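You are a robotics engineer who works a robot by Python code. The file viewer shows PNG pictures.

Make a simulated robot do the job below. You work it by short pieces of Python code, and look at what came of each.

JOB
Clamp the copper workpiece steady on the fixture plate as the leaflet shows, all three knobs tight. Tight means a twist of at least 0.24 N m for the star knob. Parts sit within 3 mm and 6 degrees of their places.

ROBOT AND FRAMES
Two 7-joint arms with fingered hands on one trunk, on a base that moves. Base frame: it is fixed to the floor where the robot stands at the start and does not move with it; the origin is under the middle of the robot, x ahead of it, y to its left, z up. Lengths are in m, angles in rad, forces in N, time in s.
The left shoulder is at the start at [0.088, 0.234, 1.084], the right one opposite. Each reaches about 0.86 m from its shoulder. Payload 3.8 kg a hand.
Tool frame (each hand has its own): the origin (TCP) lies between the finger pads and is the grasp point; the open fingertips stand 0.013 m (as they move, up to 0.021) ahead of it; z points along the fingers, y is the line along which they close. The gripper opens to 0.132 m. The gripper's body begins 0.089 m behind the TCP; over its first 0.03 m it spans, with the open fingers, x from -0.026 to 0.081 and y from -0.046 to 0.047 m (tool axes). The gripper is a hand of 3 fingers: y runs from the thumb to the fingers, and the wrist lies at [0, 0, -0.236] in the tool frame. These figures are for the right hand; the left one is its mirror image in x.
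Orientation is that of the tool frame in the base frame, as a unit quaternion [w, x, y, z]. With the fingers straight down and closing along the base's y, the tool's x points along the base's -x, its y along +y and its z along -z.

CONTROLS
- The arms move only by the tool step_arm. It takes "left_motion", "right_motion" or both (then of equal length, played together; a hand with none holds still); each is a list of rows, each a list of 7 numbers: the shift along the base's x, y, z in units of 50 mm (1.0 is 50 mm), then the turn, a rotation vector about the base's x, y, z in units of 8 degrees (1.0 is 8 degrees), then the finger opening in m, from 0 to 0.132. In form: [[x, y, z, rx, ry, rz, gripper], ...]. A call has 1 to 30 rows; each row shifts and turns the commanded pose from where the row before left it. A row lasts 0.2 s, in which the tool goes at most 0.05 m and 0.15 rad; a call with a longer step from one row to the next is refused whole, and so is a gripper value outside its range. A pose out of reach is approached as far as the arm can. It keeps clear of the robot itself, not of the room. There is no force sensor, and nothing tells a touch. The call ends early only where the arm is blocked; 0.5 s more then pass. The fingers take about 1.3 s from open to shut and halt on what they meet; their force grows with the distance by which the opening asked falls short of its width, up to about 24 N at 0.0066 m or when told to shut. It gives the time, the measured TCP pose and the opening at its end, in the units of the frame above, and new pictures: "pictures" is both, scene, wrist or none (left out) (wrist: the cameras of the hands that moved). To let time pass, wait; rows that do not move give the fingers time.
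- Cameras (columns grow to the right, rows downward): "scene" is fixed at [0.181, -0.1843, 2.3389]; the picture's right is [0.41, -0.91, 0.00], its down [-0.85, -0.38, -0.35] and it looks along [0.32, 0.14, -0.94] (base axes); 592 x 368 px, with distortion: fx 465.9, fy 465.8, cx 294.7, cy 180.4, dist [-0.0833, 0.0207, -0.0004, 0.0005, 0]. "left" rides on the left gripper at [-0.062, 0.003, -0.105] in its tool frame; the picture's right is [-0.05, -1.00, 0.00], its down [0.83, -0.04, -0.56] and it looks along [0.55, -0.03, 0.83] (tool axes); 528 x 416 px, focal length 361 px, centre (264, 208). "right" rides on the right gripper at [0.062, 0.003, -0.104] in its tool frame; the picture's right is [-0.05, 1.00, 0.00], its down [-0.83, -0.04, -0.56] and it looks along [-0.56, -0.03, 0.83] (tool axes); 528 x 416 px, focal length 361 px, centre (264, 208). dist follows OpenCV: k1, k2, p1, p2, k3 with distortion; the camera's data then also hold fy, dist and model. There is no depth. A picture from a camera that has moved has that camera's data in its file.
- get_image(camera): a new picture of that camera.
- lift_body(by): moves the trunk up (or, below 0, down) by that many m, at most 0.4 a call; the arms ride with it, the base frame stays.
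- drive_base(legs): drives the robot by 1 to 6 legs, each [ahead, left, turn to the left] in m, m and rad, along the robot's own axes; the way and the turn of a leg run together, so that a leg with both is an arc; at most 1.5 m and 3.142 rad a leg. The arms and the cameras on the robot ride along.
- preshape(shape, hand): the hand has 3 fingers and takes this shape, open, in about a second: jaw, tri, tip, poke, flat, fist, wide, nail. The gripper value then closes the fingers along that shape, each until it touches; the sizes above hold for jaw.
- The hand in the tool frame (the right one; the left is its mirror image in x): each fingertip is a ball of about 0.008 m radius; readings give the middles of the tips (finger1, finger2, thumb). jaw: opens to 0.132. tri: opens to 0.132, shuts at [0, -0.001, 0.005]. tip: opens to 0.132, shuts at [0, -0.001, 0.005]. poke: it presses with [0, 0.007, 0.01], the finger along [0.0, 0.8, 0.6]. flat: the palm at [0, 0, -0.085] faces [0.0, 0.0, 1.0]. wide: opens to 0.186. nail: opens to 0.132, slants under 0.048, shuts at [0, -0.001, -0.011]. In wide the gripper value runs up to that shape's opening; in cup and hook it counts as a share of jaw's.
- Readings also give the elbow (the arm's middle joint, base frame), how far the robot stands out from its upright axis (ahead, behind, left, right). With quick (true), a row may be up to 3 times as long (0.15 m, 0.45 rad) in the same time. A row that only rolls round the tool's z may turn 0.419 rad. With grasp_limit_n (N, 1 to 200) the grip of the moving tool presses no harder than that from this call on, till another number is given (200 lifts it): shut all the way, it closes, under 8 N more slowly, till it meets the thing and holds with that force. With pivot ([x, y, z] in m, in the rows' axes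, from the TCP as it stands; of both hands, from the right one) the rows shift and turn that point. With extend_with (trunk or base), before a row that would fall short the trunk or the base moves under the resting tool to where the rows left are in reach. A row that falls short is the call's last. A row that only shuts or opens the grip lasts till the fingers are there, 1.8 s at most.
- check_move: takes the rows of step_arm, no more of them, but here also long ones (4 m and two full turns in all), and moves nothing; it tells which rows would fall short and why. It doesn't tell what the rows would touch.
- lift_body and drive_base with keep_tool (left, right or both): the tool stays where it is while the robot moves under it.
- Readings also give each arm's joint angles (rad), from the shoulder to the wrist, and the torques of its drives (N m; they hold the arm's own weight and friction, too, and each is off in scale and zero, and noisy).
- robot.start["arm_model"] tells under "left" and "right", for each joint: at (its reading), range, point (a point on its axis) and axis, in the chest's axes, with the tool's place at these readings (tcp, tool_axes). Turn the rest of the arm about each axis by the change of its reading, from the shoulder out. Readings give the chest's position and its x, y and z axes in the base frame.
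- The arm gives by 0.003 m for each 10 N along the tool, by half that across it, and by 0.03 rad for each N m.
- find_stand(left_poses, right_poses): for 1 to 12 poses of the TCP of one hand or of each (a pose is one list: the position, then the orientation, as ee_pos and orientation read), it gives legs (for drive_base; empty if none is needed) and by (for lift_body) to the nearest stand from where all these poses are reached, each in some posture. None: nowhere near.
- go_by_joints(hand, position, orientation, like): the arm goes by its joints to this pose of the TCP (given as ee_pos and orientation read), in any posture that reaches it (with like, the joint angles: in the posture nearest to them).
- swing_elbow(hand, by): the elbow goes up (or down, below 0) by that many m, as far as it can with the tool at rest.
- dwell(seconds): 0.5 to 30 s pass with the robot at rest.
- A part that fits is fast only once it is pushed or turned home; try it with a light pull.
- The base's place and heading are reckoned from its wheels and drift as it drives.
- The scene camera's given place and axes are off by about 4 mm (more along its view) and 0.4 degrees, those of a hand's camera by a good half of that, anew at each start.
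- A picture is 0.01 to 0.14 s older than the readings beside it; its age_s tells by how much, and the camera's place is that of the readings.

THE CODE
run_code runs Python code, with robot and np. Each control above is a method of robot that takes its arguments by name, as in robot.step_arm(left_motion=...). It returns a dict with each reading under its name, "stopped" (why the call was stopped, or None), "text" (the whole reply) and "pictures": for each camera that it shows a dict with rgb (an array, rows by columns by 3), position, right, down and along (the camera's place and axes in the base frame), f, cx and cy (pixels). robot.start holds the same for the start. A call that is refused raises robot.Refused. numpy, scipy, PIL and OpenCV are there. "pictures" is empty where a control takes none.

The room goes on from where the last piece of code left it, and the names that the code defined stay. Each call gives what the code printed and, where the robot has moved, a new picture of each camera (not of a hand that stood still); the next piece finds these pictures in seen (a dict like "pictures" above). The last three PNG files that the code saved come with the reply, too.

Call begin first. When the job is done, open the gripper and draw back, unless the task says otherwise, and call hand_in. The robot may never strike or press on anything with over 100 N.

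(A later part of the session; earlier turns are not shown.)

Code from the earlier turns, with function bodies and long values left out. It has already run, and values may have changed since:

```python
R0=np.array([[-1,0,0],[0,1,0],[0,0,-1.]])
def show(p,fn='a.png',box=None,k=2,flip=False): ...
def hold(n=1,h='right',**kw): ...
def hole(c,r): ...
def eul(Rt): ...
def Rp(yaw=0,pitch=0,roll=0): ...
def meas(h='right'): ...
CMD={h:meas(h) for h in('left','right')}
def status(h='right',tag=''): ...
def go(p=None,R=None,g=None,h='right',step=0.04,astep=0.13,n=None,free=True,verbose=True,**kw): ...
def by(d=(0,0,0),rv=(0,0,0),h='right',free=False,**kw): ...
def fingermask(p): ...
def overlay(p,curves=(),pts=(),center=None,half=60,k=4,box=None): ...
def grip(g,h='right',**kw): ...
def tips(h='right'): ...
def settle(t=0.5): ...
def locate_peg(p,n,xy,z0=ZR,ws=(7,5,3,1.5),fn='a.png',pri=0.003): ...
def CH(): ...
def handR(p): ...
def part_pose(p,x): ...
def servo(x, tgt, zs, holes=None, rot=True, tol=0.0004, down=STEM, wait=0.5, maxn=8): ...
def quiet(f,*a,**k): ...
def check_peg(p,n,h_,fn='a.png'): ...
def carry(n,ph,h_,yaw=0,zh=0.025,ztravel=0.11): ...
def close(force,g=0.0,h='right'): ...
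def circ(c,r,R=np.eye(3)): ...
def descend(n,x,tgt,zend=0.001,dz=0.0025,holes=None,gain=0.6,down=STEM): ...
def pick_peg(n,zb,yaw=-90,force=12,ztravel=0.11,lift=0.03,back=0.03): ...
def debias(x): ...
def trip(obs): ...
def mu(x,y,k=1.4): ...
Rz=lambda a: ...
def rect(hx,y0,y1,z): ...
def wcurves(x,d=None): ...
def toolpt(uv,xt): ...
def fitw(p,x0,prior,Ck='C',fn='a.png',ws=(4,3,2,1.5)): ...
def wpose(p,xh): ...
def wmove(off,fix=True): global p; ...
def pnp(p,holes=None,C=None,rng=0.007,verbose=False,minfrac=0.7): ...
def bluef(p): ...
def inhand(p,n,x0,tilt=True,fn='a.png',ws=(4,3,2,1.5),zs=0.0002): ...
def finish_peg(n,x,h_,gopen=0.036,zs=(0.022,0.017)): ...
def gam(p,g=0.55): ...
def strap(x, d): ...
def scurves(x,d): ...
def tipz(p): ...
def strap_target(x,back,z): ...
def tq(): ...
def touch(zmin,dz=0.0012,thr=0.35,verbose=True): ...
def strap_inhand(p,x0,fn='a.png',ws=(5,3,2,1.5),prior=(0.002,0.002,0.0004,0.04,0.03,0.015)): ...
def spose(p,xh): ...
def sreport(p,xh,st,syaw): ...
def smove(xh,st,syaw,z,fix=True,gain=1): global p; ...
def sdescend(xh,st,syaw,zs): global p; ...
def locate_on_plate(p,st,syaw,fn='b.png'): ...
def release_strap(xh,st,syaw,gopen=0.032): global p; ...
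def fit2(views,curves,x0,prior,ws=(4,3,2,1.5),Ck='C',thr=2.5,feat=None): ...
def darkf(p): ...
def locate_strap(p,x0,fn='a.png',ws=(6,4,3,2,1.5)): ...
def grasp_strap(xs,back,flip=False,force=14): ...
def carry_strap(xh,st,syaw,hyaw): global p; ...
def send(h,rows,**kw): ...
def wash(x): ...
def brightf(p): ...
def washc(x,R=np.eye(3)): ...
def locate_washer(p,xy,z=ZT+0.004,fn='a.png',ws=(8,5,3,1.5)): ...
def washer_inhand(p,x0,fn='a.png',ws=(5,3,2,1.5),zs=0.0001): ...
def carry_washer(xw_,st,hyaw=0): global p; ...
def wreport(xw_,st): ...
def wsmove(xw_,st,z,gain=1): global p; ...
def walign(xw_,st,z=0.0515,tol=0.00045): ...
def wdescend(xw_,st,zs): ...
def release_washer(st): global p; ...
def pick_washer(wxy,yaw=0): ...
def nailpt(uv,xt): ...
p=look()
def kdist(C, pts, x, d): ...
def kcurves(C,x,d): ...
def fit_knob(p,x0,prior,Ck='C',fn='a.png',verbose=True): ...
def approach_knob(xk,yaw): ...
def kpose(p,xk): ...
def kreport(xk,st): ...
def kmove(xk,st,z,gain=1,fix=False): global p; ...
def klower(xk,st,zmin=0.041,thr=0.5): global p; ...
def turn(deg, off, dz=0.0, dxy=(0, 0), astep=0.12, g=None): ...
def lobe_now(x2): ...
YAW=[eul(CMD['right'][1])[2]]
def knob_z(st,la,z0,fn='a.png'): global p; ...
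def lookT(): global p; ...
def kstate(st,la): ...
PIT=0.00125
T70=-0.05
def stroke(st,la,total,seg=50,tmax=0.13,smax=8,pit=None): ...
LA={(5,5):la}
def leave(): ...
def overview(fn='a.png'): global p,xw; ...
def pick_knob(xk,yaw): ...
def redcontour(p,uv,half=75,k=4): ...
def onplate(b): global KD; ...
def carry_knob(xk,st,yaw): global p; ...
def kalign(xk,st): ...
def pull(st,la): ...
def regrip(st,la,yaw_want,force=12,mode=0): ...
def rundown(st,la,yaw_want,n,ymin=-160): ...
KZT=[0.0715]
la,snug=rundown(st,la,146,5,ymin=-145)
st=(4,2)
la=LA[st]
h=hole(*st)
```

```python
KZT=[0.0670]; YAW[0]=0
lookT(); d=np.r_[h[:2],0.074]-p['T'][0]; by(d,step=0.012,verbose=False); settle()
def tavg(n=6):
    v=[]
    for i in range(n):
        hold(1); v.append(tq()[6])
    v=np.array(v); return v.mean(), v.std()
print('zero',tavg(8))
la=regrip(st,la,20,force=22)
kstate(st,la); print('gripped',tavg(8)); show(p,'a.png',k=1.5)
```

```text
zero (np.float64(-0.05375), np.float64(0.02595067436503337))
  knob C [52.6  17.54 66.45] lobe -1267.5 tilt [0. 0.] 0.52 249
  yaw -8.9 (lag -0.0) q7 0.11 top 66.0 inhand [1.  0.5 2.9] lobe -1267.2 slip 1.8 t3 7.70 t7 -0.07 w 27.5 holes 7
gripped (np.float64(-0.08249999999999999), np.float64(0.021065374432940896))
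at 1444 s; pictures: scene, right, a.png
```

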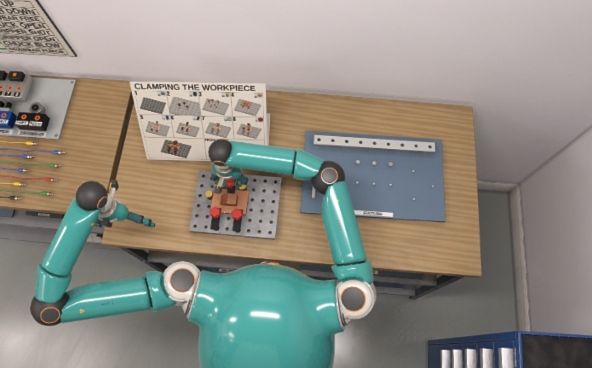

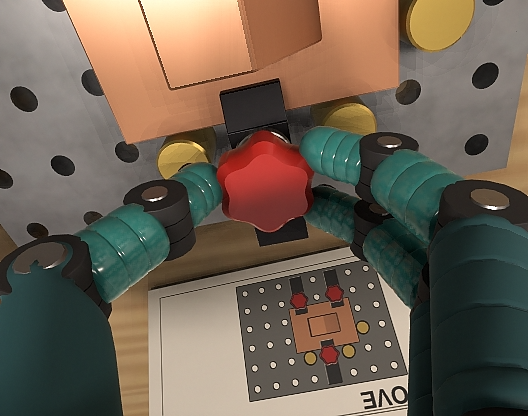

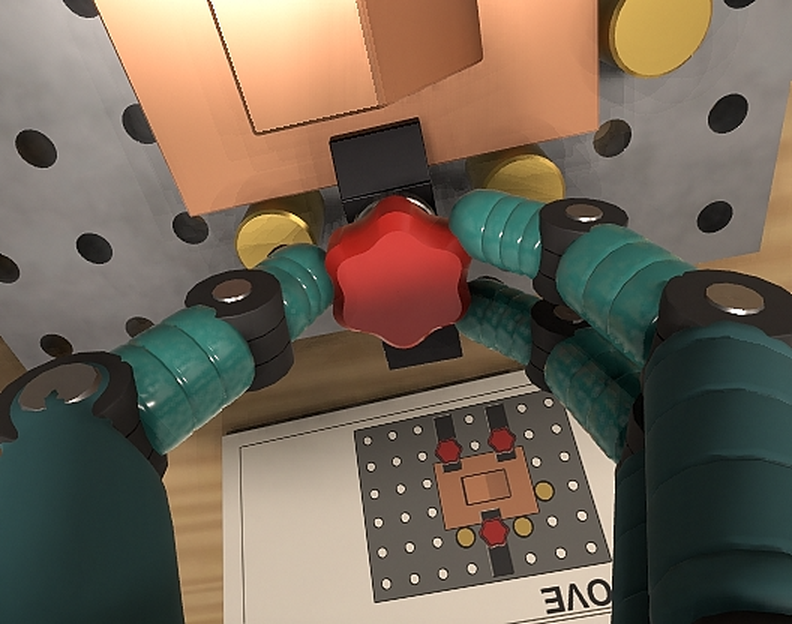

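```python
def tighten(st,la,tgt=0.36,seg=6,nmax=10,smax=9):
    x,rl=kstate(st,la); off=np.clip(rl,-0.004,0.004); la=np.degrees(x[3]); s0=la-eul(p['T'][1])[2]
    for i in range(nmax):
        turn(-seg,CMD['right'][1]@R0@off,dz=-PIT*seg/360); YAW[0]-=seg; settle()
        x,rl=kstate(st,la-seg*0.7); la=np.degrees(x[3]); sl=(la-eul(p['T'][1])[2]-s0+30)%60-30
        t,s=tavg(5); print('     -> dT %.3f (sd %.2f) slip since start %.1f'%(t-T70,s,sl))
        if t-T70>tgt or abs(sl)>smax: break
    return la
la=tighten(st,la,tgt=0.30,nmax=8); show(p,'a.png',k=1.5)
```

```text
yaw -8.9 (lag -0.0) q7 0.11 top 66.0 inhand [1.1 0.5 2.9] lobe -1267.3 slip 1.6 t3 7.91 t7 -0.07 w 27.5 holes 7
  yaw -14.7 (lag 0.2) q7 0.22 top 65.8 inhand [1.1 0.5 2.5] lobe -1269.9 slip 4.8 t3 9.47 t7 0.08 w 27.1 holes 7
     -> dT 0.132 (sd 0.02) slip since start 3.2
  yaw -20.8 (lag 0.1) q7 0.32 top 66.0 inhand [1.1 0.6 2.8] lobe -1275.6 slip 5.2 t3 8.72 t7 0.13 w 27.1 holes 7
     -> dT 0.184 (sd 0.02) slip since start 3.6
  yaw -26.6 (lag 0.3) q7 0.43 top 66.1 inhand [1.1 0.6 3. ] lobe -1281.1 slip 5.5 t3 8.33 t7 0.16 w 27.1 holes 4
     -> dT 0.206 (sd 0.01) slip since start 3.9
  yaw -32.6 (lag 0.3) q7 0.53 top 66.2 inhand [1.  0.7 3.2] lobe -1287.2 slip 5.4 t3 8.27 t7 0.14 w 26.9 holes 5
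     -> dT 0.216 (sd 0.02) slip since start 3.8
  yaw -38.5 (lag 0.4) q7 0.63 top 66.3 inhand [1.  0.2 3.3] lobe -1293.0 slip 5.5 t3 8.56 t7 0.20 w 27.2 holes 6
     -> dT 0.258 (sd 0.01) slip since start 4.0
  yaw -44.7 (lag 0.2) q7 0.74 top 66.4 inhand [0.9 0.  3.4] lobe -1298.9 slip 5.8 t3 8.40 t7 0.22 w 27.2 holes 6
     -> dT 0.262 (sd 0.01) slip since start 4.2
  yaw -50.5 (lag 0.3) q7 0.84 top 66.5 inhand [ 0.9 -0.1  3.4] lobe -1304.1 slip 6.4 t3 9.41 t7 0.21 w 26.9 holes 7
     -> dT 0.284 (sd 0.02) slip since start 4.9
  yaw -56.4 (lag 0.5) q7 0.94 top 66.6 inhand [ 0.9 -0.2  3.4] lobe -1309.6 slip 6.8 t3 9.46 t7 0.22 w 26.8 holes 7
     -> dT 0.290 (sd 0.03) slip since start 5.2
at 1466 s; pictures: scene, right, a.png
```

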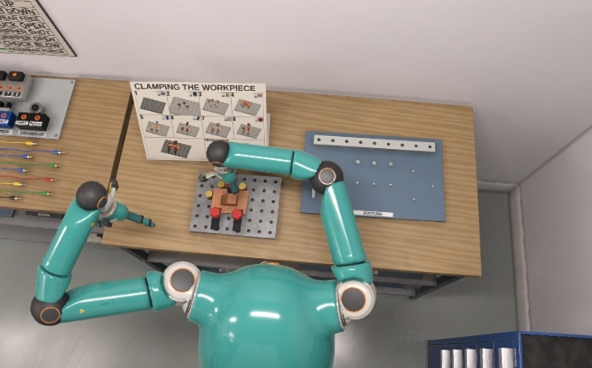

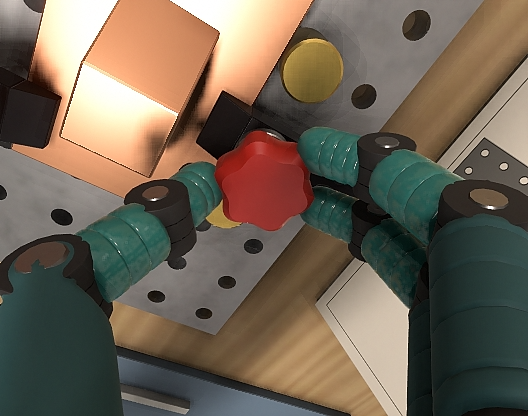

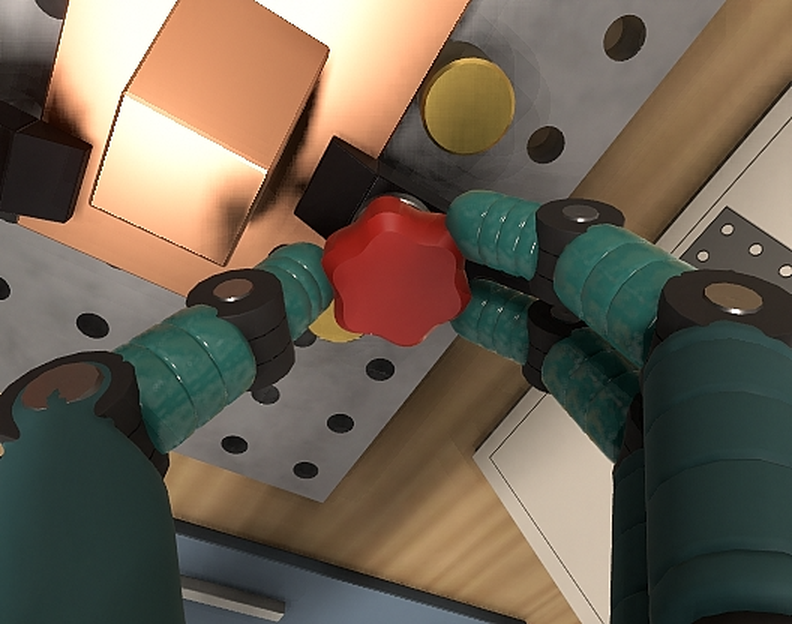

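```python
la=tighten(st,la,tgt=0.37,nmax=8,smax=8); show(p,'a.png',k=1.5)
```

```text
yaw -56.4 (lag 0.5) q7 0.94 top 66.7 inhand [ 0.9 -0.2  3.4] lobe -1309.6 slip 6.8 t3 9.42 t7 0.27 w 26.8 holes 7
  yaw -62.2 (lag 0.7) q7 1.04 top 66.7 inhand [ 0.6 -0.1  3.5] lobe -1315.2 slip 7.0 t3 8.81 t7 0.29 w 26.8 holes 7
     -> dT 0.330 (sd 0.02) slip since start 0.2
  yaw -68.4 (lag 0.5) q7 1.15 top 66.9 inhand [ 0.8 -0.   3.5] lobe -1320.9 slip 7.5 t3 9.48 t7 0.28 w 26.7 holes 7
     -> dT 0.358 (sd 0.02) slip since start 0.8
  yaw -74.5 (lag 0.4) q7 1.25 top 66.9 inhand [0.7 0.  3.8] lobe -1326.8 slip 7.7 t3 8.37 t7 0.41 w 26.6 holes 8
     -> dT 0.400 (sd 0.01) slip since start 0.9
at 1473 s; pictures: scene, right, a.png
```

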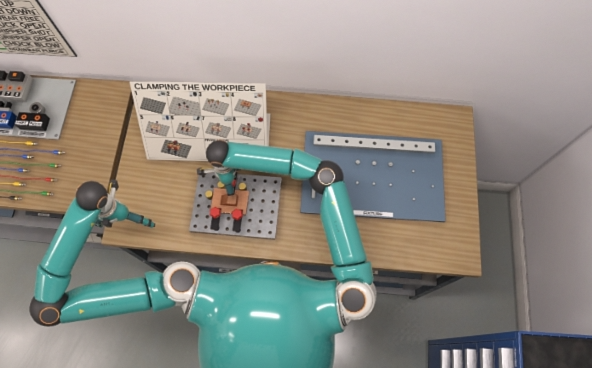

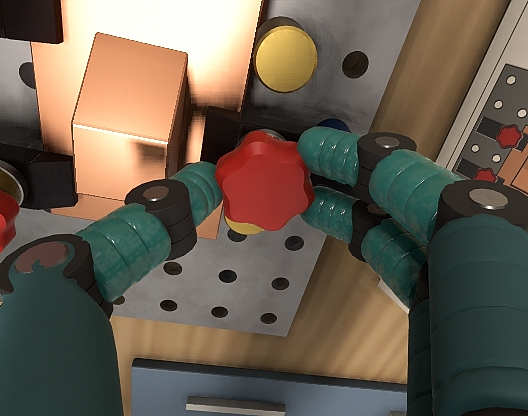

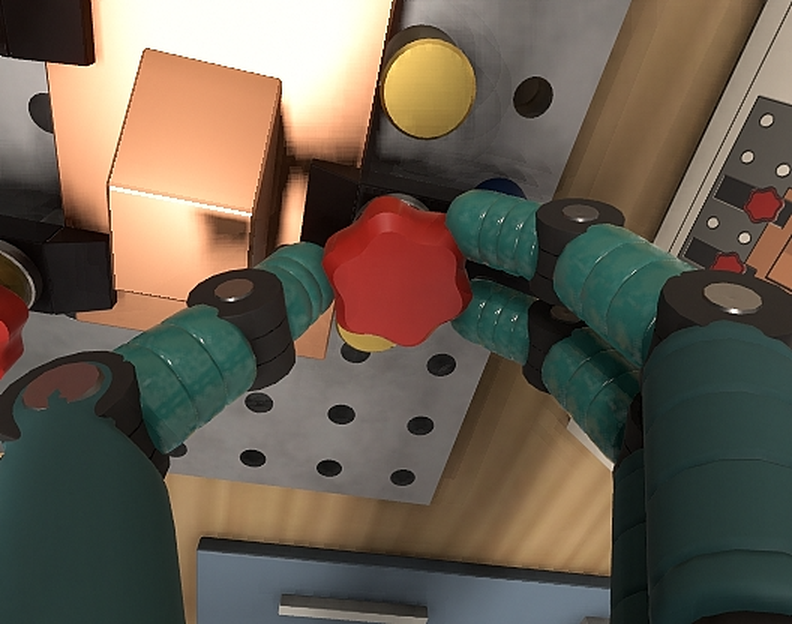

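```python
LA[st]=la
grip(0.048); hold(2); print('open in place',tavg(8))
by([0,0,0.03],step=0.01,verbose=False); by([0,0,0.03],step=0.02,verbose=False); settle(); print('lifted',tavg(8))
for i in range(2):
    turn(-6,np.zeros(3)); YAW[0]-=6; settle(); print('free cw',tq()[6],tavg(8))
turn(-YAW[0],np.zeros(3),astep=0.14); YAW[0]=0; settle(); print('after ccw',tavg(8))
CMD['right']=meas()
overview()
```

```text
open in place (np.float64(-0.04000000000000001), np.float64(0.0360555127546399))
lifted (np.float64(-0.04625), np.float64(0.02057759704144291))
free cw -0.06 (np.float64(-0.060000000000000005), np.float64(0.023452078799117152))
free cw -0.1 (np.float64(-0.05625), np.float64(0.017984368212422698))
after ccw (np.float64(-0.05500000000000001), np.float64(0.019364916731037084))
  tool(plate) mm [-28.87  15.01 128.94] eul [-0.19 11.94  0.26] 30 0.06
  strap on (3, 5) [-0.2  0.4 24.7] yaw -0.3 0.22
  strap on (5, 5) [ 0.8  0.2 24.6] yaw -0.4 0.16
  strap on (4, 2) [-1.2 -0.6 24.8] yaw 179.9 0.14
  wp [ 0.2 17.9 24.4] [-0.4 -0.3 -0.4] 0.2
at 1498 s; pictures: scene, right, a.png
```

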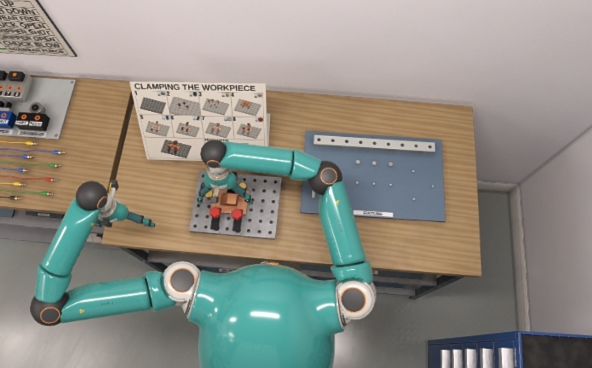

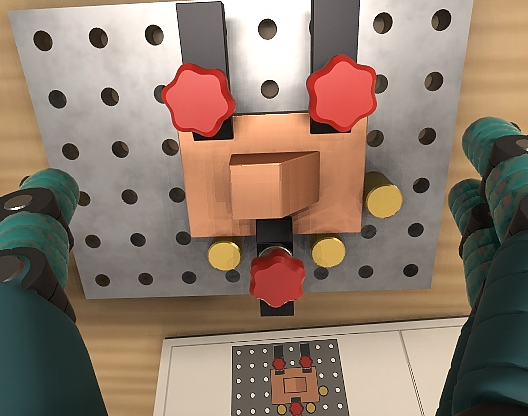

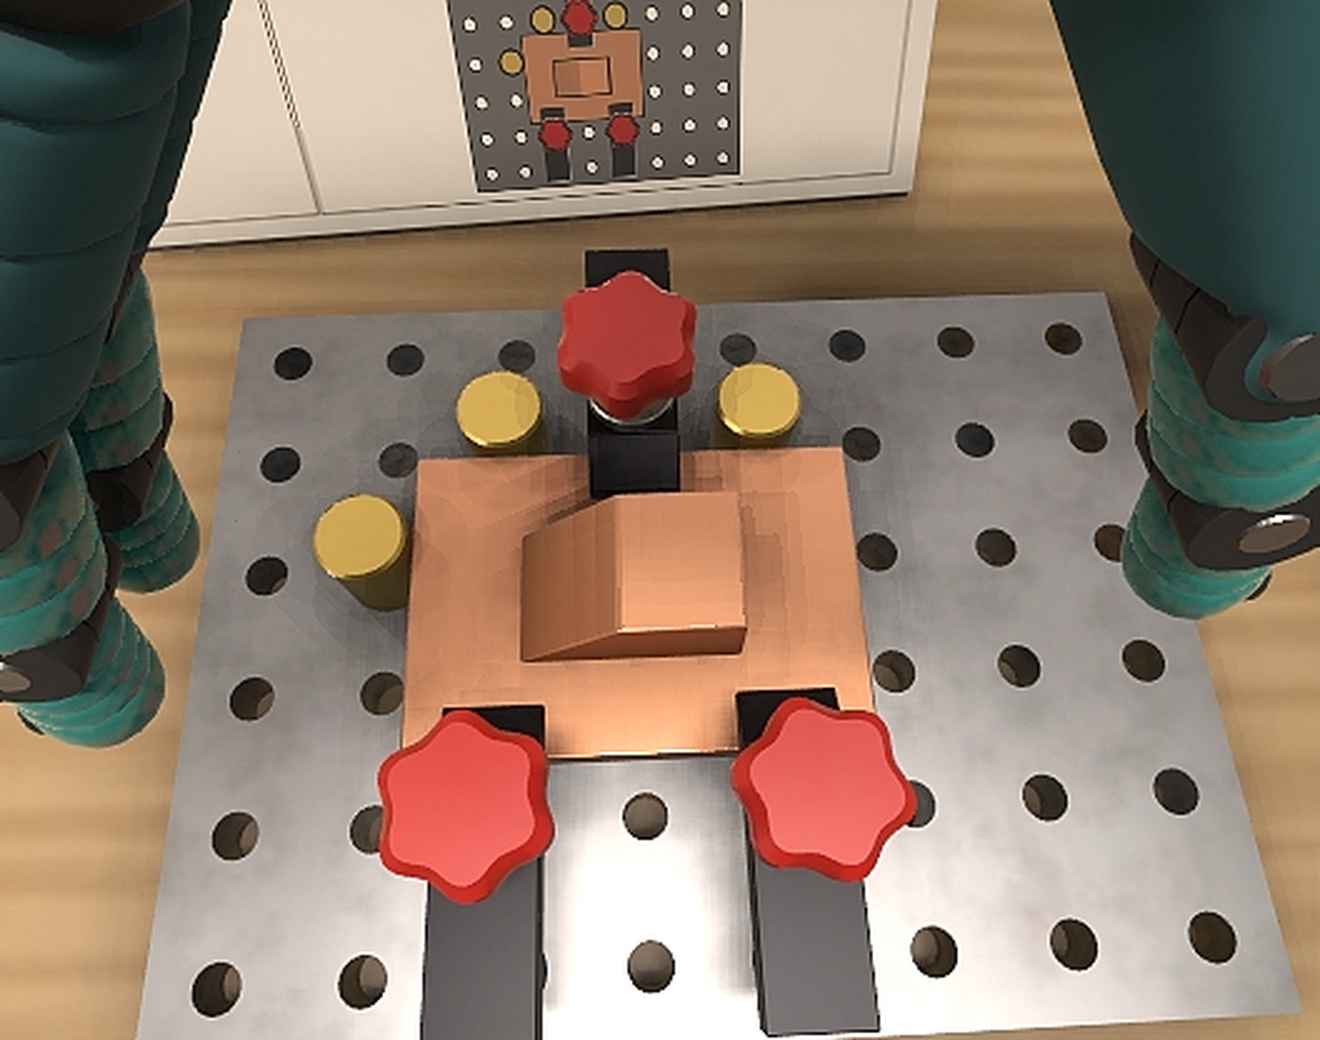

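```python
def approach(st):
    global KZT
    h=hole(*st)
    go([h[0],h[1],0.12],Rp(0,0,1.5),g=0.048,verbose=False); settle(); YAW[0]=0; KZT=[0.0665]
    lookT(); by(np.r_[h[:2],0.074]-p['T'][0],step=0.012,verbose=False); settle(); status()
st=(3,5); la=LA[st]
approach(st); print('zero',tavg(8))
la=regrip(st,la,20,force=22)
kstate(st,la); print('gripped',tavg(8)); show(p,'a.png',k=1.5)
```

```text
r at [-54.7  52.2  74. ] eul [1.3 0.  0.2] dev [-1.7  0.8 -0.7] [-0.1  0.   0.1] w 47.4 q7 0.246
zero (np.float64(-0.05500000000000001), np.float64(0.024494897427831782))
  knob C [-52.5   52.38  67.01] lobe -1254.9 tilt [-0.  0.] 0.64 258
  yaw 4.7 (lag -0.1) q7 0.17 top 66.9 inhand [1.  0.7 4.6] lobe -1254.8 slip 0.4 t3 8.10 t7 -0.04 w 26.2 holes 9
gripped (np.float64(-0.027500000000000004), np.float64(0.01984313483298443))
at 1513 s; pictures: scene, right, a.png
```

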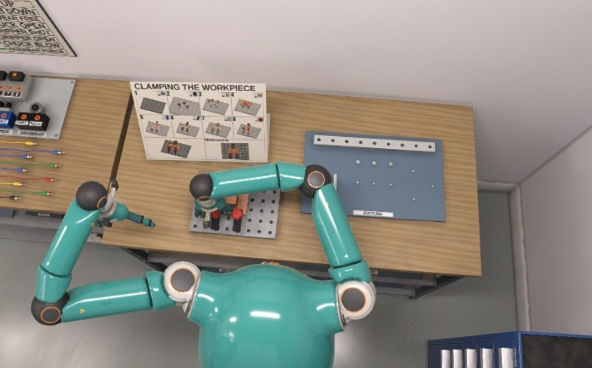

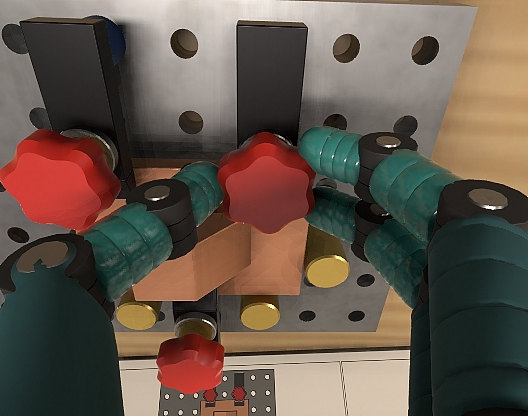

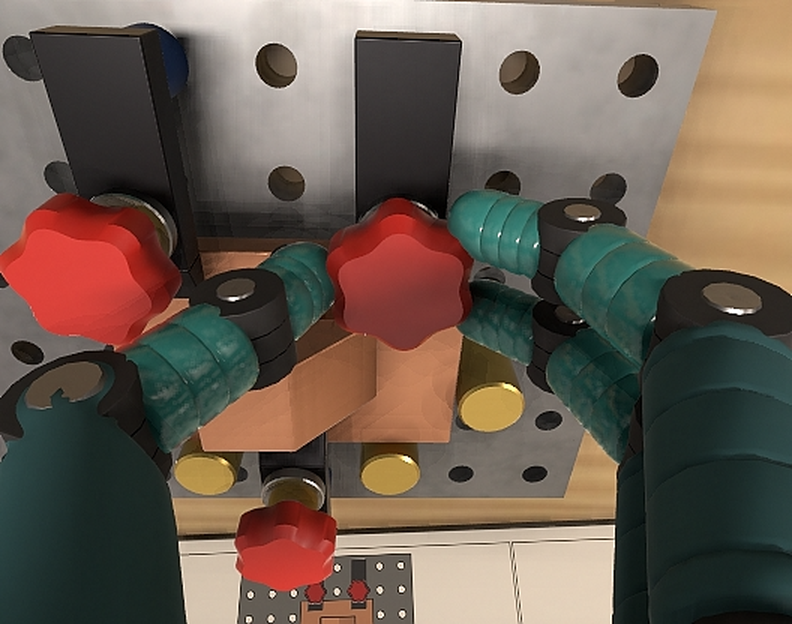

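```python
la=tighten(st,la,tgt=0.37,nmax=14,smax=10); show(p,'a.png',k=1.5)
```

```text
yaw 4.7 (lag -0.1) q7 0.17 top 66.9 inhand [1.  0.7 4.6] lobe -1254.7 slip 0.6 t3 8.13 t7 0.01 w 26.2 holes 9
  yaw -0.9 (lag 0.2) q7 0.27 top 66.6 inhand [1.  0.8 4.4] lobe -1258.8 slip 2.1 t3 7.40 t7 0.16 w 26.2 holes 9
     -> dT 0.182 (sd 0.00) slip since start 1.5
  yaw -7.0 (lag 0.1) q7 0.38 top 62.1 inhand [ 0.8  0.9 -0.2] lobe -1250.4 slip 16.5 t3 7.60 t7 0.13 w 26.2 holes 7
     -> dT 0.188 (sd 0.02) slip since start 16.0
at 1518 s; pictures: scene, right, a.png
```

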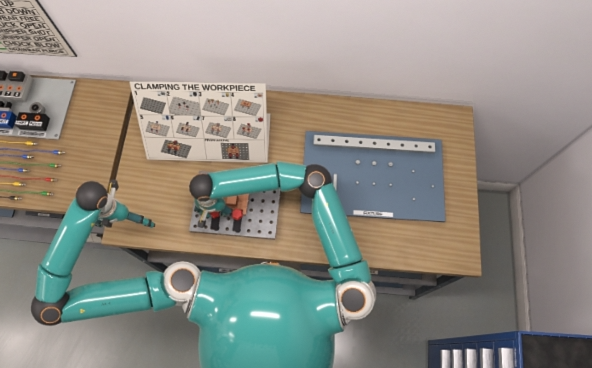

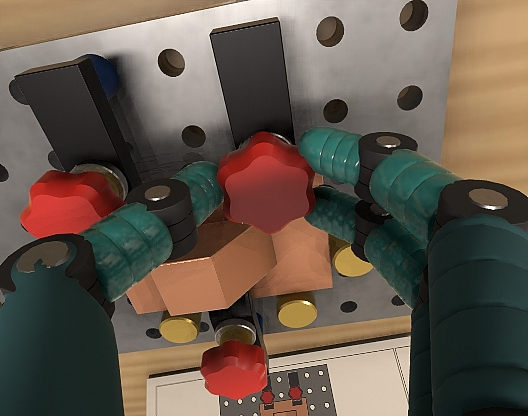

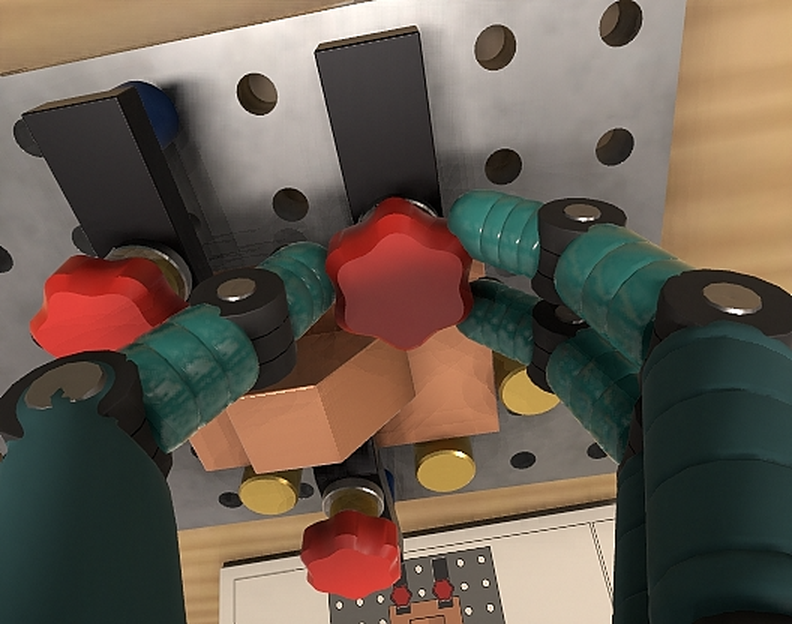

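```python
def tighten(st,la,tgt=0.36,seg=6,nmax=10,smax=9):
    x,rl=kstate(st,la); off=np.clip(rl,-0.004,0.004); la=np.degrees(x[3]); s0=la-eul(p['T'][1])[2]
    for i in range(nmax):
        turn(-seg,CMD['right'][1]@R0@off,dz=-PIT*seg/360); YAW[0]-=seg; settle()
        x,rl=kstate(st,la-seg*0.9)
        if abs(x[2]-KZT[0])>0.002: la-=seg; print('     (fit discarded)')
        else: la=np.degrees(x[3])
        sl=(la-eul(p['T'][1])[2]-s0+30)%60-30
        t,s=tavg(5); print('     -> dT %.3f (sd %.2f) slip since start %.1f'%(t-T70,s,sl))
        if t-T70>tgt or abs(sl)>smax: break
    return la
la=-1264.6; KZT=[0.0667]
la=tighten(st,la,tgt=0.37,nmax=12,smax=10); show(p,'a.png',k=1.5)
```

```text
yaw -7.0 (lag 0.1) q7 0.38 top 65.3 inhand [1.  0.9 3.1] lobe -1264.4 slip 2.6 t3 7.51 t7 0.10 w 26.2 holes 7
  yaw -13.0 (lag 0.1) q7 0.48 top 66.4 inhand [1.  0.7 4.2] lobe -1270.1 slip 2.9 t3 7.42 t7 0.17 w 26.2 holes 7
     -> dT 0.216 (sd 0.02) slip since start 0.3
  yaw -18.7 (lag 0.4) q7 0.58 top 66.7 inhand [1.  0.7 4.5] lobe -1275.1 slip 3.7 t3 7.45 t7 0.19 w 26.2 holes 8
     -> dT 0.210 (sd 0.01) slip since start 1.1
  yaw -24.9 (lag 0.2) q7 0.69 top 66.8 inhand [1.  0.6 4.6] lobe -1281.0 slip 3.8 t3 7.48 t7 0.20 w 26.2 holes 9
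     -> dT 0.240 (sd 0.01) slip since start 1.3
  yaw -30.8 (lag 0.3) q7 0.79 top 67.1 inhand [0.9 0.6 5. ] lobe -1287.1 slip 3.7 t3 7.10 t7 0.20 w 26.2 holes 11
     -> dT 0.244 (sd 0.01) slip since start 1.1
  yaw -36.7 (lag 0.4) q7 0.89 top 67.1 inhand [0.8 0.6 5. ] lobe -1292.6 slip 4.1 t3 7.00 t7 0.22 w 26.2 holes 11
     -> dT 0.272 (sd 0.01) slip since start 1.5
  yaw -42.9 (lag 0.2) q7 0.99 top 67.1 inhand [0.7 0.5 5. ] lobe -1298.2 slip 4.7 t3 7.38 t7 0.20 w 26.2 holes 13
     -> dT 0.278 (sd 0.03) slip since start 2.1
  yaw -48.6 (lag 0.5) q7 1.09 top 67.2 inhand [0.6 0.4 5.1] lobe -1303.4 slip 5.2 t3 6.62 t7 0.21 w 26.2 holes 13
     -> dT 0.294 (sd 0.01) slip since start 2.6
  yaw -54.7 (lag 0.4) q7 1.20 top 67.3 inhand [0.5 0.4 5.2] lobe -1309.1 slip 5.7 t3 6.67 t7 0.29 w 26.2 holes 13
     -> dT 0.314 (sd 0.02) slip since start 3.1
  yaw -60.7 (lag 0.4) q7 1.30 top 67.4 inhand [0.4 0.4 5.2] lobe -1314.3 slip 6.4 t3 7.25 t7 0.30 w 26.3 holes 12
     -> dT 0.320 (sd 0.01) slip since start 3.8
  yaw -66.6 (lag 0.5) q7 1.40 top 67.3 inhand [0.4 0.4 5.2] lobe -1320.2 slip 6.4 t3 7.24 t7 0.28 w 26.3 holes 13
     -> dT 0.346 (sd 0.01) slip since start 3.8
  yaw -72.4 (lag 0.7) q7 1.50 top 67.1 inhand [0.5 0.5 5. ] lobe -1325.2 slip 7.2 t3 7.54 t7 0.42 w 26.3 holes 13
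     -> dT 0.446 (sd 0.01) slip since start 4.6
at 1546 s; pictures: scene, right, a.png
```

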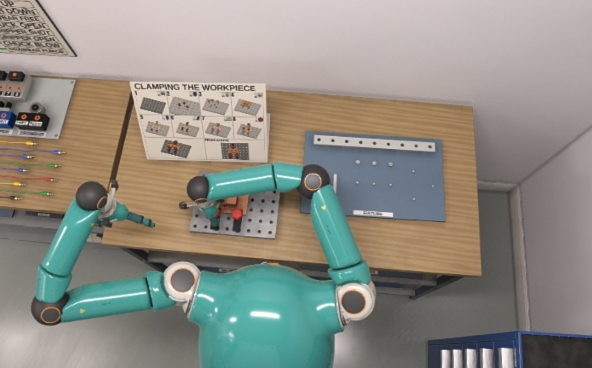

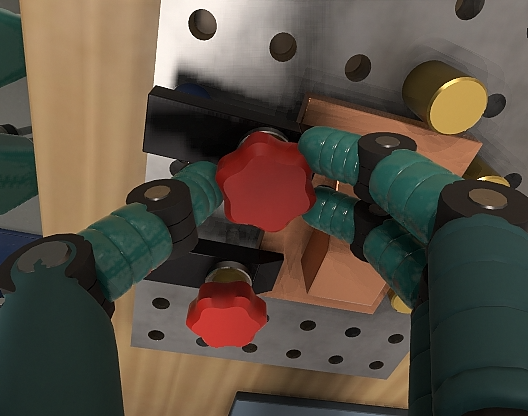

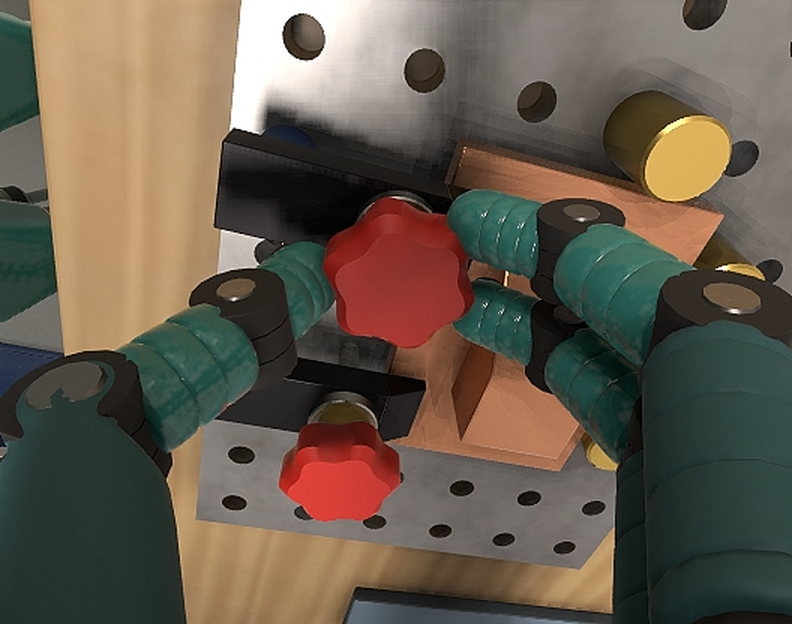

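```python
LA[st]=la
leave(); settle(); CMD['right']=meas()
st=(5,5); la=LA[st]
approach(st); print('zero',tavg(8))
la=regrip(st,la,20,force=22)
kstate(st,la); print('gripped',tavg(8)); show(p,'a.png',k=1.5)
```

```text
r at [-49.7 -15.6  75.5] eul [1.4 0.1 0.3] dev [0.5 2.3 1.6] [-0.1  0.1  0.2] w 48.2 q7 0.318
zero (np.float64(-0.045000000000000005), np.float64(0.01802775637731995))
  knob C [-52.5  -17.52  66.63] lobe -1183.0 tilt [-0.  0.] 1.23 359
  yaw 15.3 (lag 0.4) q7 0.07 top 66.5 inhand [0.  1.2 4.3] lobe -1183.9 slip 0.8 t3 8.12 t7 -0.08 w 28.2 holes 10
gripped (np.float64(-0.08875), np.float64(0.011659223816361017))
at 1566 s; pictures: scene, right, a.png
```

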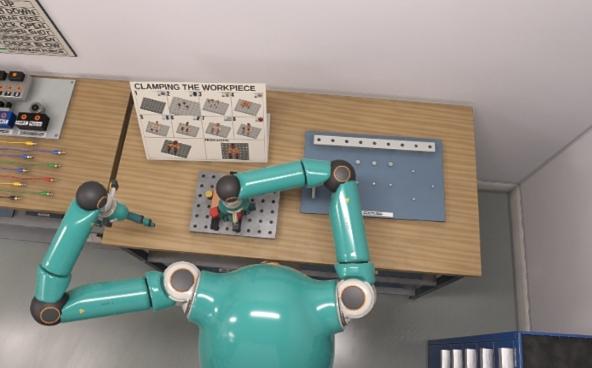

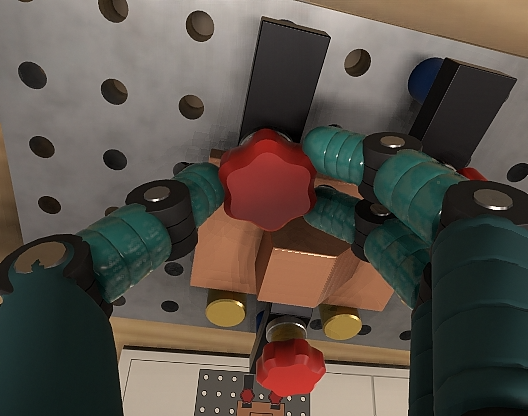

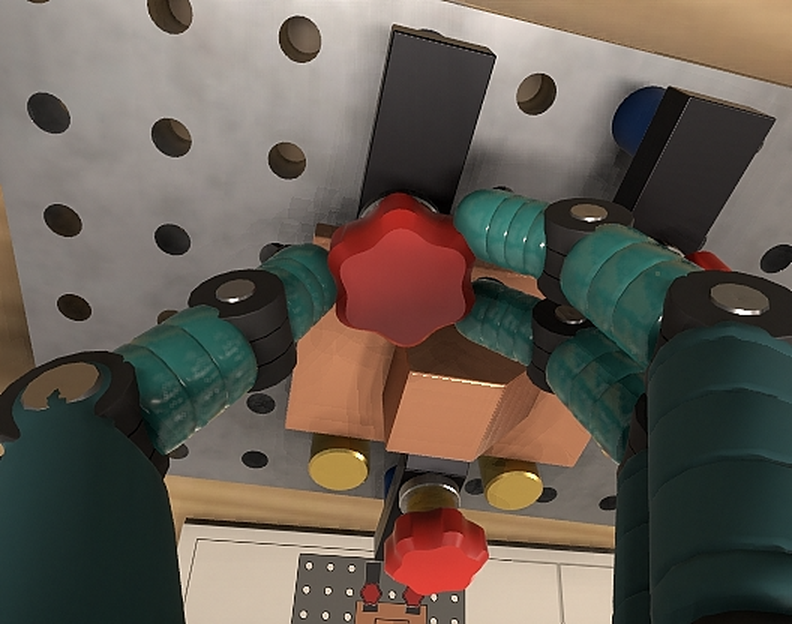

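```python
la=tighten(st,la,tgt=0.37,nmax=12,smax=11); show(p,'a.png',k=1.5)
```

```text
yaw 15.3 (lag 0.4) q7 0.07 top 65.6 inhand [-0.   1.3  3.4] lobe -1182.6 slip 2.1 t3 8.26 t7 -0.08 w 28.2 holes 10
  yaw 9.2 (lag 0.3) q7 0.17 top 66.5 inhand [0.2 1.1 4.2] lobe -1186.1 slip 4.7 t3 8.85 t7 0.20 w 27.6 holes 12
     -> dT 0.262 (sd 0.02) slip since start 2.6
  yaw 3.3 (lag 0.5) q7 0.28 top 66.4 inhand [0.1 1.1 3.9] lobe -1191.0 slip 5.7 t3 10.11 t7 0.27 w 27.5 holes 12
     -> dT 0.332 (sd 0.01) slip since start 3.6
  yaw -2.5 (lag 0.7) q7 0.38 top 66.5 inhand [0.2 0.8 3.8] lobe -1196.1 slip 6.4 t3 10.33 t7 0.29 w 27.3 holes 14
     -> dT 0.358 (sd 0.02) slip since start 4.3
  yaw -8.6 (lag 0.6) q7 0.49 top 66.4 inhand [0.3 0.9 3.7] lobe -1202.9 slip 5.7 t3 10.33 t7 0.26 w 27.4 holes 15
     -> dT 0.362 (sd 0.02) slip since start 3.6
  yaw -14.7 (lag 0.5) q7 0.59 top 66.3 inhand [0.3 0.8 3.8] lobe -1208.5 slip 6.2 t3 9.77 t7 0.33 w 27.3 holes 15
     -> dT 0.386 (sd 0.02) slip since start 4.1
at 1579 s; pictures: scene, right, a.png
```

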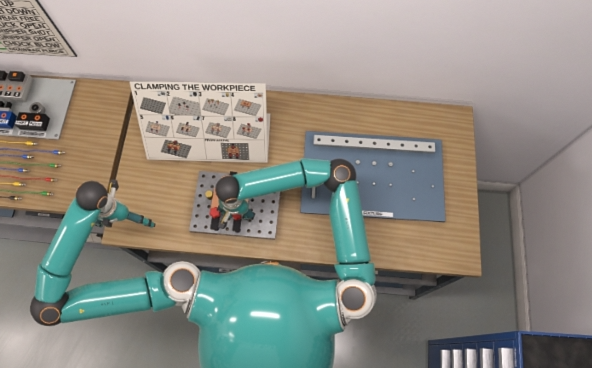

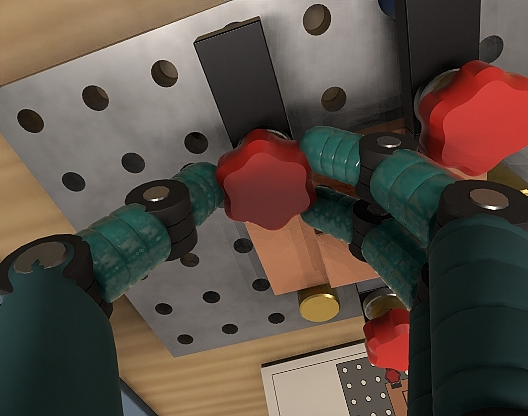

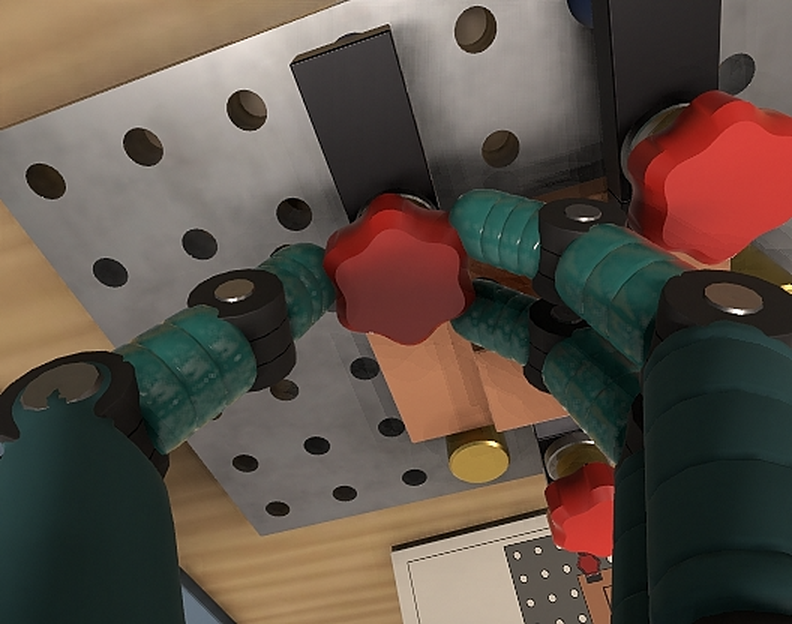

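```python
la=tighten(st,la,tgt=0.39,nmax=1,smax=11)
LA[st]=la
leave(); settle(); CMD['right']=meas()
st=(4,2); la=LA[st]
approach(st); print('zero',tavg(8))
la=regrip(st,la,20,force=22)
print('before',LA[st],'now',la)
la=tighten(st,la,tgt=0.36,seg=3,nmax=6,smax=11); show(p,'a.png',k=1.5)
```

```text
yaw -14.7 (lag 0.4) q7 0.59 top 66.2 inhand [0.3 0.8 3.6] lobe -1208.3 slip 6.4 t3 10.15 t7 0.31 w 27.3 holes 15
  yaw -20.4 (lag 0.7) q7 0.69 top 57.5 inhand [-0.2  0.6 -5.1] lobe -1214.2 slip 6.2 t3 9.99 t7 0.35 w 27.3 holes 17
     (fit discarded)
     -> dT 0.390 (sd 0.02) slip since start -0.3
 r at [50.1 18.6 74. ] eul [ 1.4  0.1 -0.2] dev [-0.6 -0.1 -0.1] [-0.   0.  -0.2] w 47.5 q7 -0.035
zero (np.float64(-0.045000000000000005), np.float64(0.025495097567963927))
  knob C [52.62 17.61 66.21] lobe -1325.3 tilt [0. 0.] 0.52 249
before -1326.8381004048504 now -1325.3195155426138
  yaw -7.2 (lag -0.1) q7 0.09 top 66.0 inhand [1.5 0.5 2.9] lobe -1325.1 slip 2.1 t3 7.76 t7 -0.05 w 26.5 holes 8
  yaw -10.0 (lag 0.1) q7 0.14 top 65.8 inhand [1.7 0.7 3.1] lobe -1325.4 slip 4.6 t3 6.74 t7 0.12 w 26.4 holes 6
     -> dT 0.174 (sd 0.01) slip since start 2.5
  yaw -12.6 (lag 0.5) q7 0.19 top 65.8 inhand [1.6 0.7 3. ] lobe -1325.6 slip 7.0 t3 7.28 t7 0.22 w 26.4 holes 6
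     -> dT 0.336 (sd 0.01) slip since start 4.9
  yaw -15.6 (lag 0.5) q7 0.24 top 65.9 inhand [1.4 0.7 3.4] lobe -1327.3 slip 8.3 t3 6.28 t7 0.30 w 26.6 holes 7
     -> dT 0.400 (sd 0.01) slip since start 6.2
at 1606 s; pictures: scene, right, a.png
```

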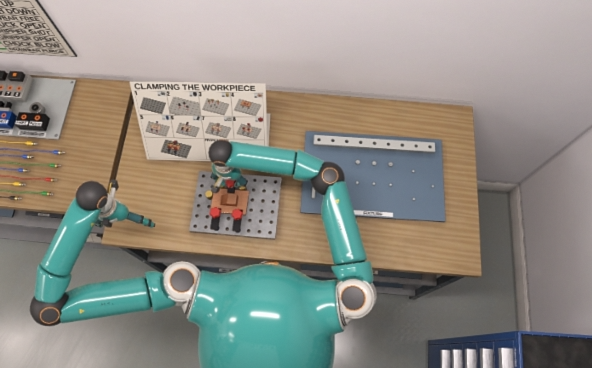

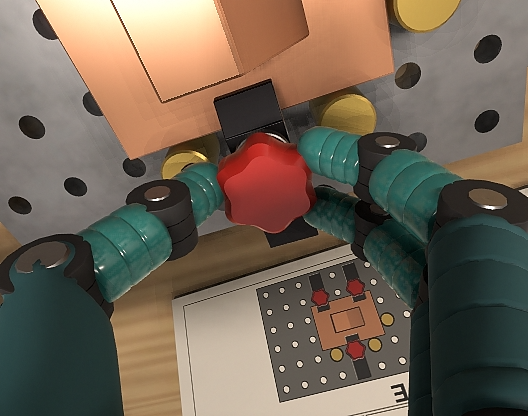

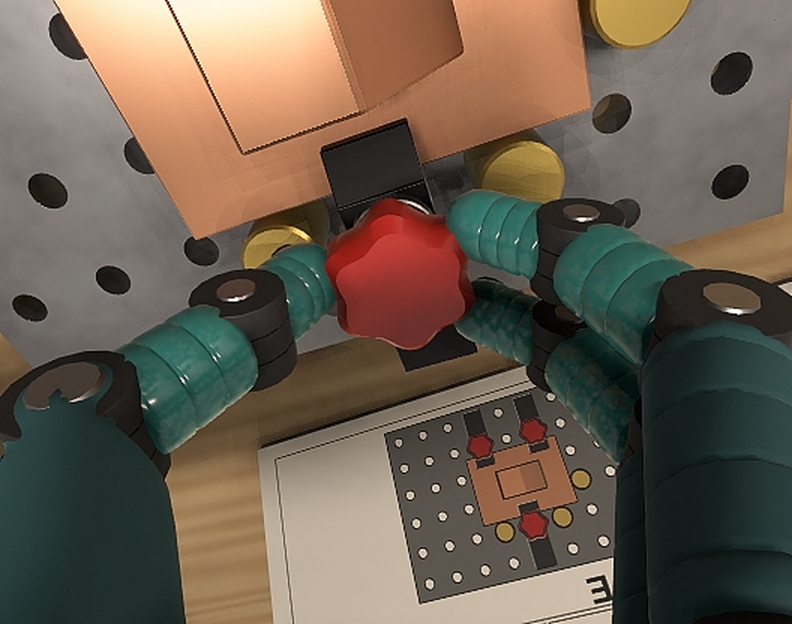

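```python
LA[st]=la
leave(); settle(); CMD['right']=meas()
st=(3,5); la=LA[st]
approach(st); print('zero',tavg(8))
la=regrip(st,la,20,force=22)
print('before',LA[st],'now',la)
la=tighten(st,la,tgt=0.37,seg=3,nmax=7,smax=11); show(p,'a.png',k=1.5)
```

```text
r at [-51.1  54.6  77.9] eul [ 1.3 -0.1  0.3] dev [1.8 1.5 1.1] [-0.2 -0.1  0.2] w 48.5 q7 0.241
zero (np.float64(-0.04875), np.float64(0.00927024810886958))
  knob C [-52.5   52.5   66.86] lobe -1324.2 tilt [-0. -0.] 0.58 251
before -1325.1740484788324 now -1324.1719234130683
  yaw -5.5 (lag -0.1) q7 0.36 top 65.8 inhand [ 0.2 -0.8  2.9] lobe -1329.4 slip -3.9 t3 7.86 t7 -0.09 w 27.2 holes 7
  yaw -8.4 (lag 0.0) q7 0.41 top 64.8 inhand [0.3 0.3 1.8] lobe -1324.8 slip 3.5 t3 8.58 t7 0.03 w 27.0 holes 6
     (fit discarded)
     -> dT 0.098 (sd 0.01) slip since start -0.1
  yaw -10.9 (lag 0.5) q7 0.46 top 62.9 inhand [-0.   0.4 -0.1] lobe -1314.8 slip 16.1 t3 8.72 t7 0.19 w 27.0 holes 8
     (fit discarded)
     -> dT 0.256 (sd 0.01) slip since start -0.6
  yaw -14.0 (lag 0.4) q7 0.51 top 58.7 inhand [-0.  -0.5 -4.4] lobe -1310.2 slip 23.8 t3 10.18 t7 0.35 w 26.8 holes 7
     (fit discarded)
     -> dT 0.392 (sd 0.02) slip since start -0.5
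at 1631 s; pictures: scene, right, a.png
```

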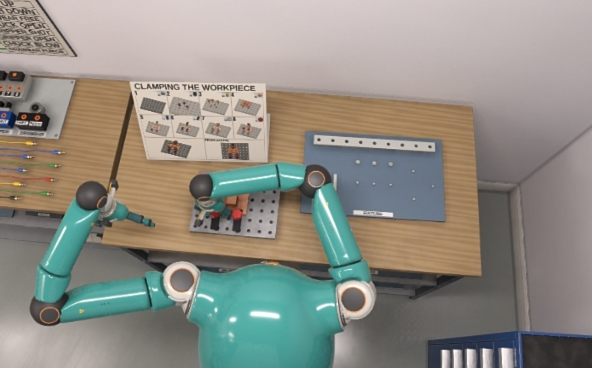

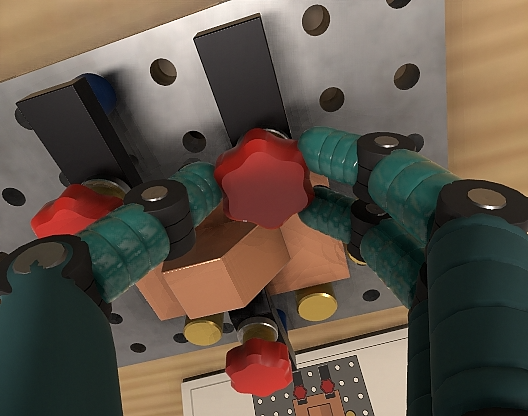

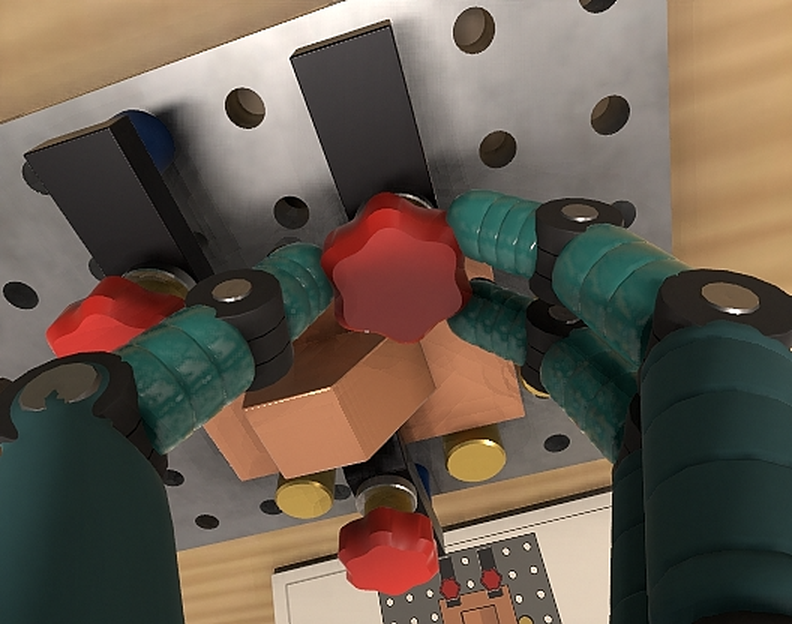

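```python
leave(); settle(); CMD['right']=meas()
overview()
for s,l in [((3,5),-1325),((5,5),-1213),((4,2),-1326)]:
    fit_knob(p,np.r_[hole(*s)[:2],0.0665,np.radians(l),0,0],[0.0005,0.0005,0.001,0.14,0.02,0.02],fn=None)
```

```text
tool(plate) mm [-31.8   16.35 128.91] eul [ 0.02 12.06 -0.22] 30 0.05
  strap on (3, 5) [-0.2  0.6 24.6] yaw -1.0 0.2
  strap on (5, 5) [ 0.6  0.5 24.5] yaw -1.0 0.14
  strap on (4, 2) [-1.4 -0.7 24.7] yaw 179.9 0.17
  wp [ 0.  17.8 24.4] [-0.2 -0.4 -0.5] 0.2
  knob C [-52.68  52.    68.09] lobe -1326.1 tilt [ 2.4 -0.7] 0.41 189
  knob C [-52.62 -17.4   66.5 ] lobe -1212.0 tilt [-1.5 -1.6] 0.4 178
  knob C [54.13 17.49 64.45] lobe -1327.2 tilt [0.8 1.3] 0.53 144
at 1638 s; pictures: scene, right, a.png
```

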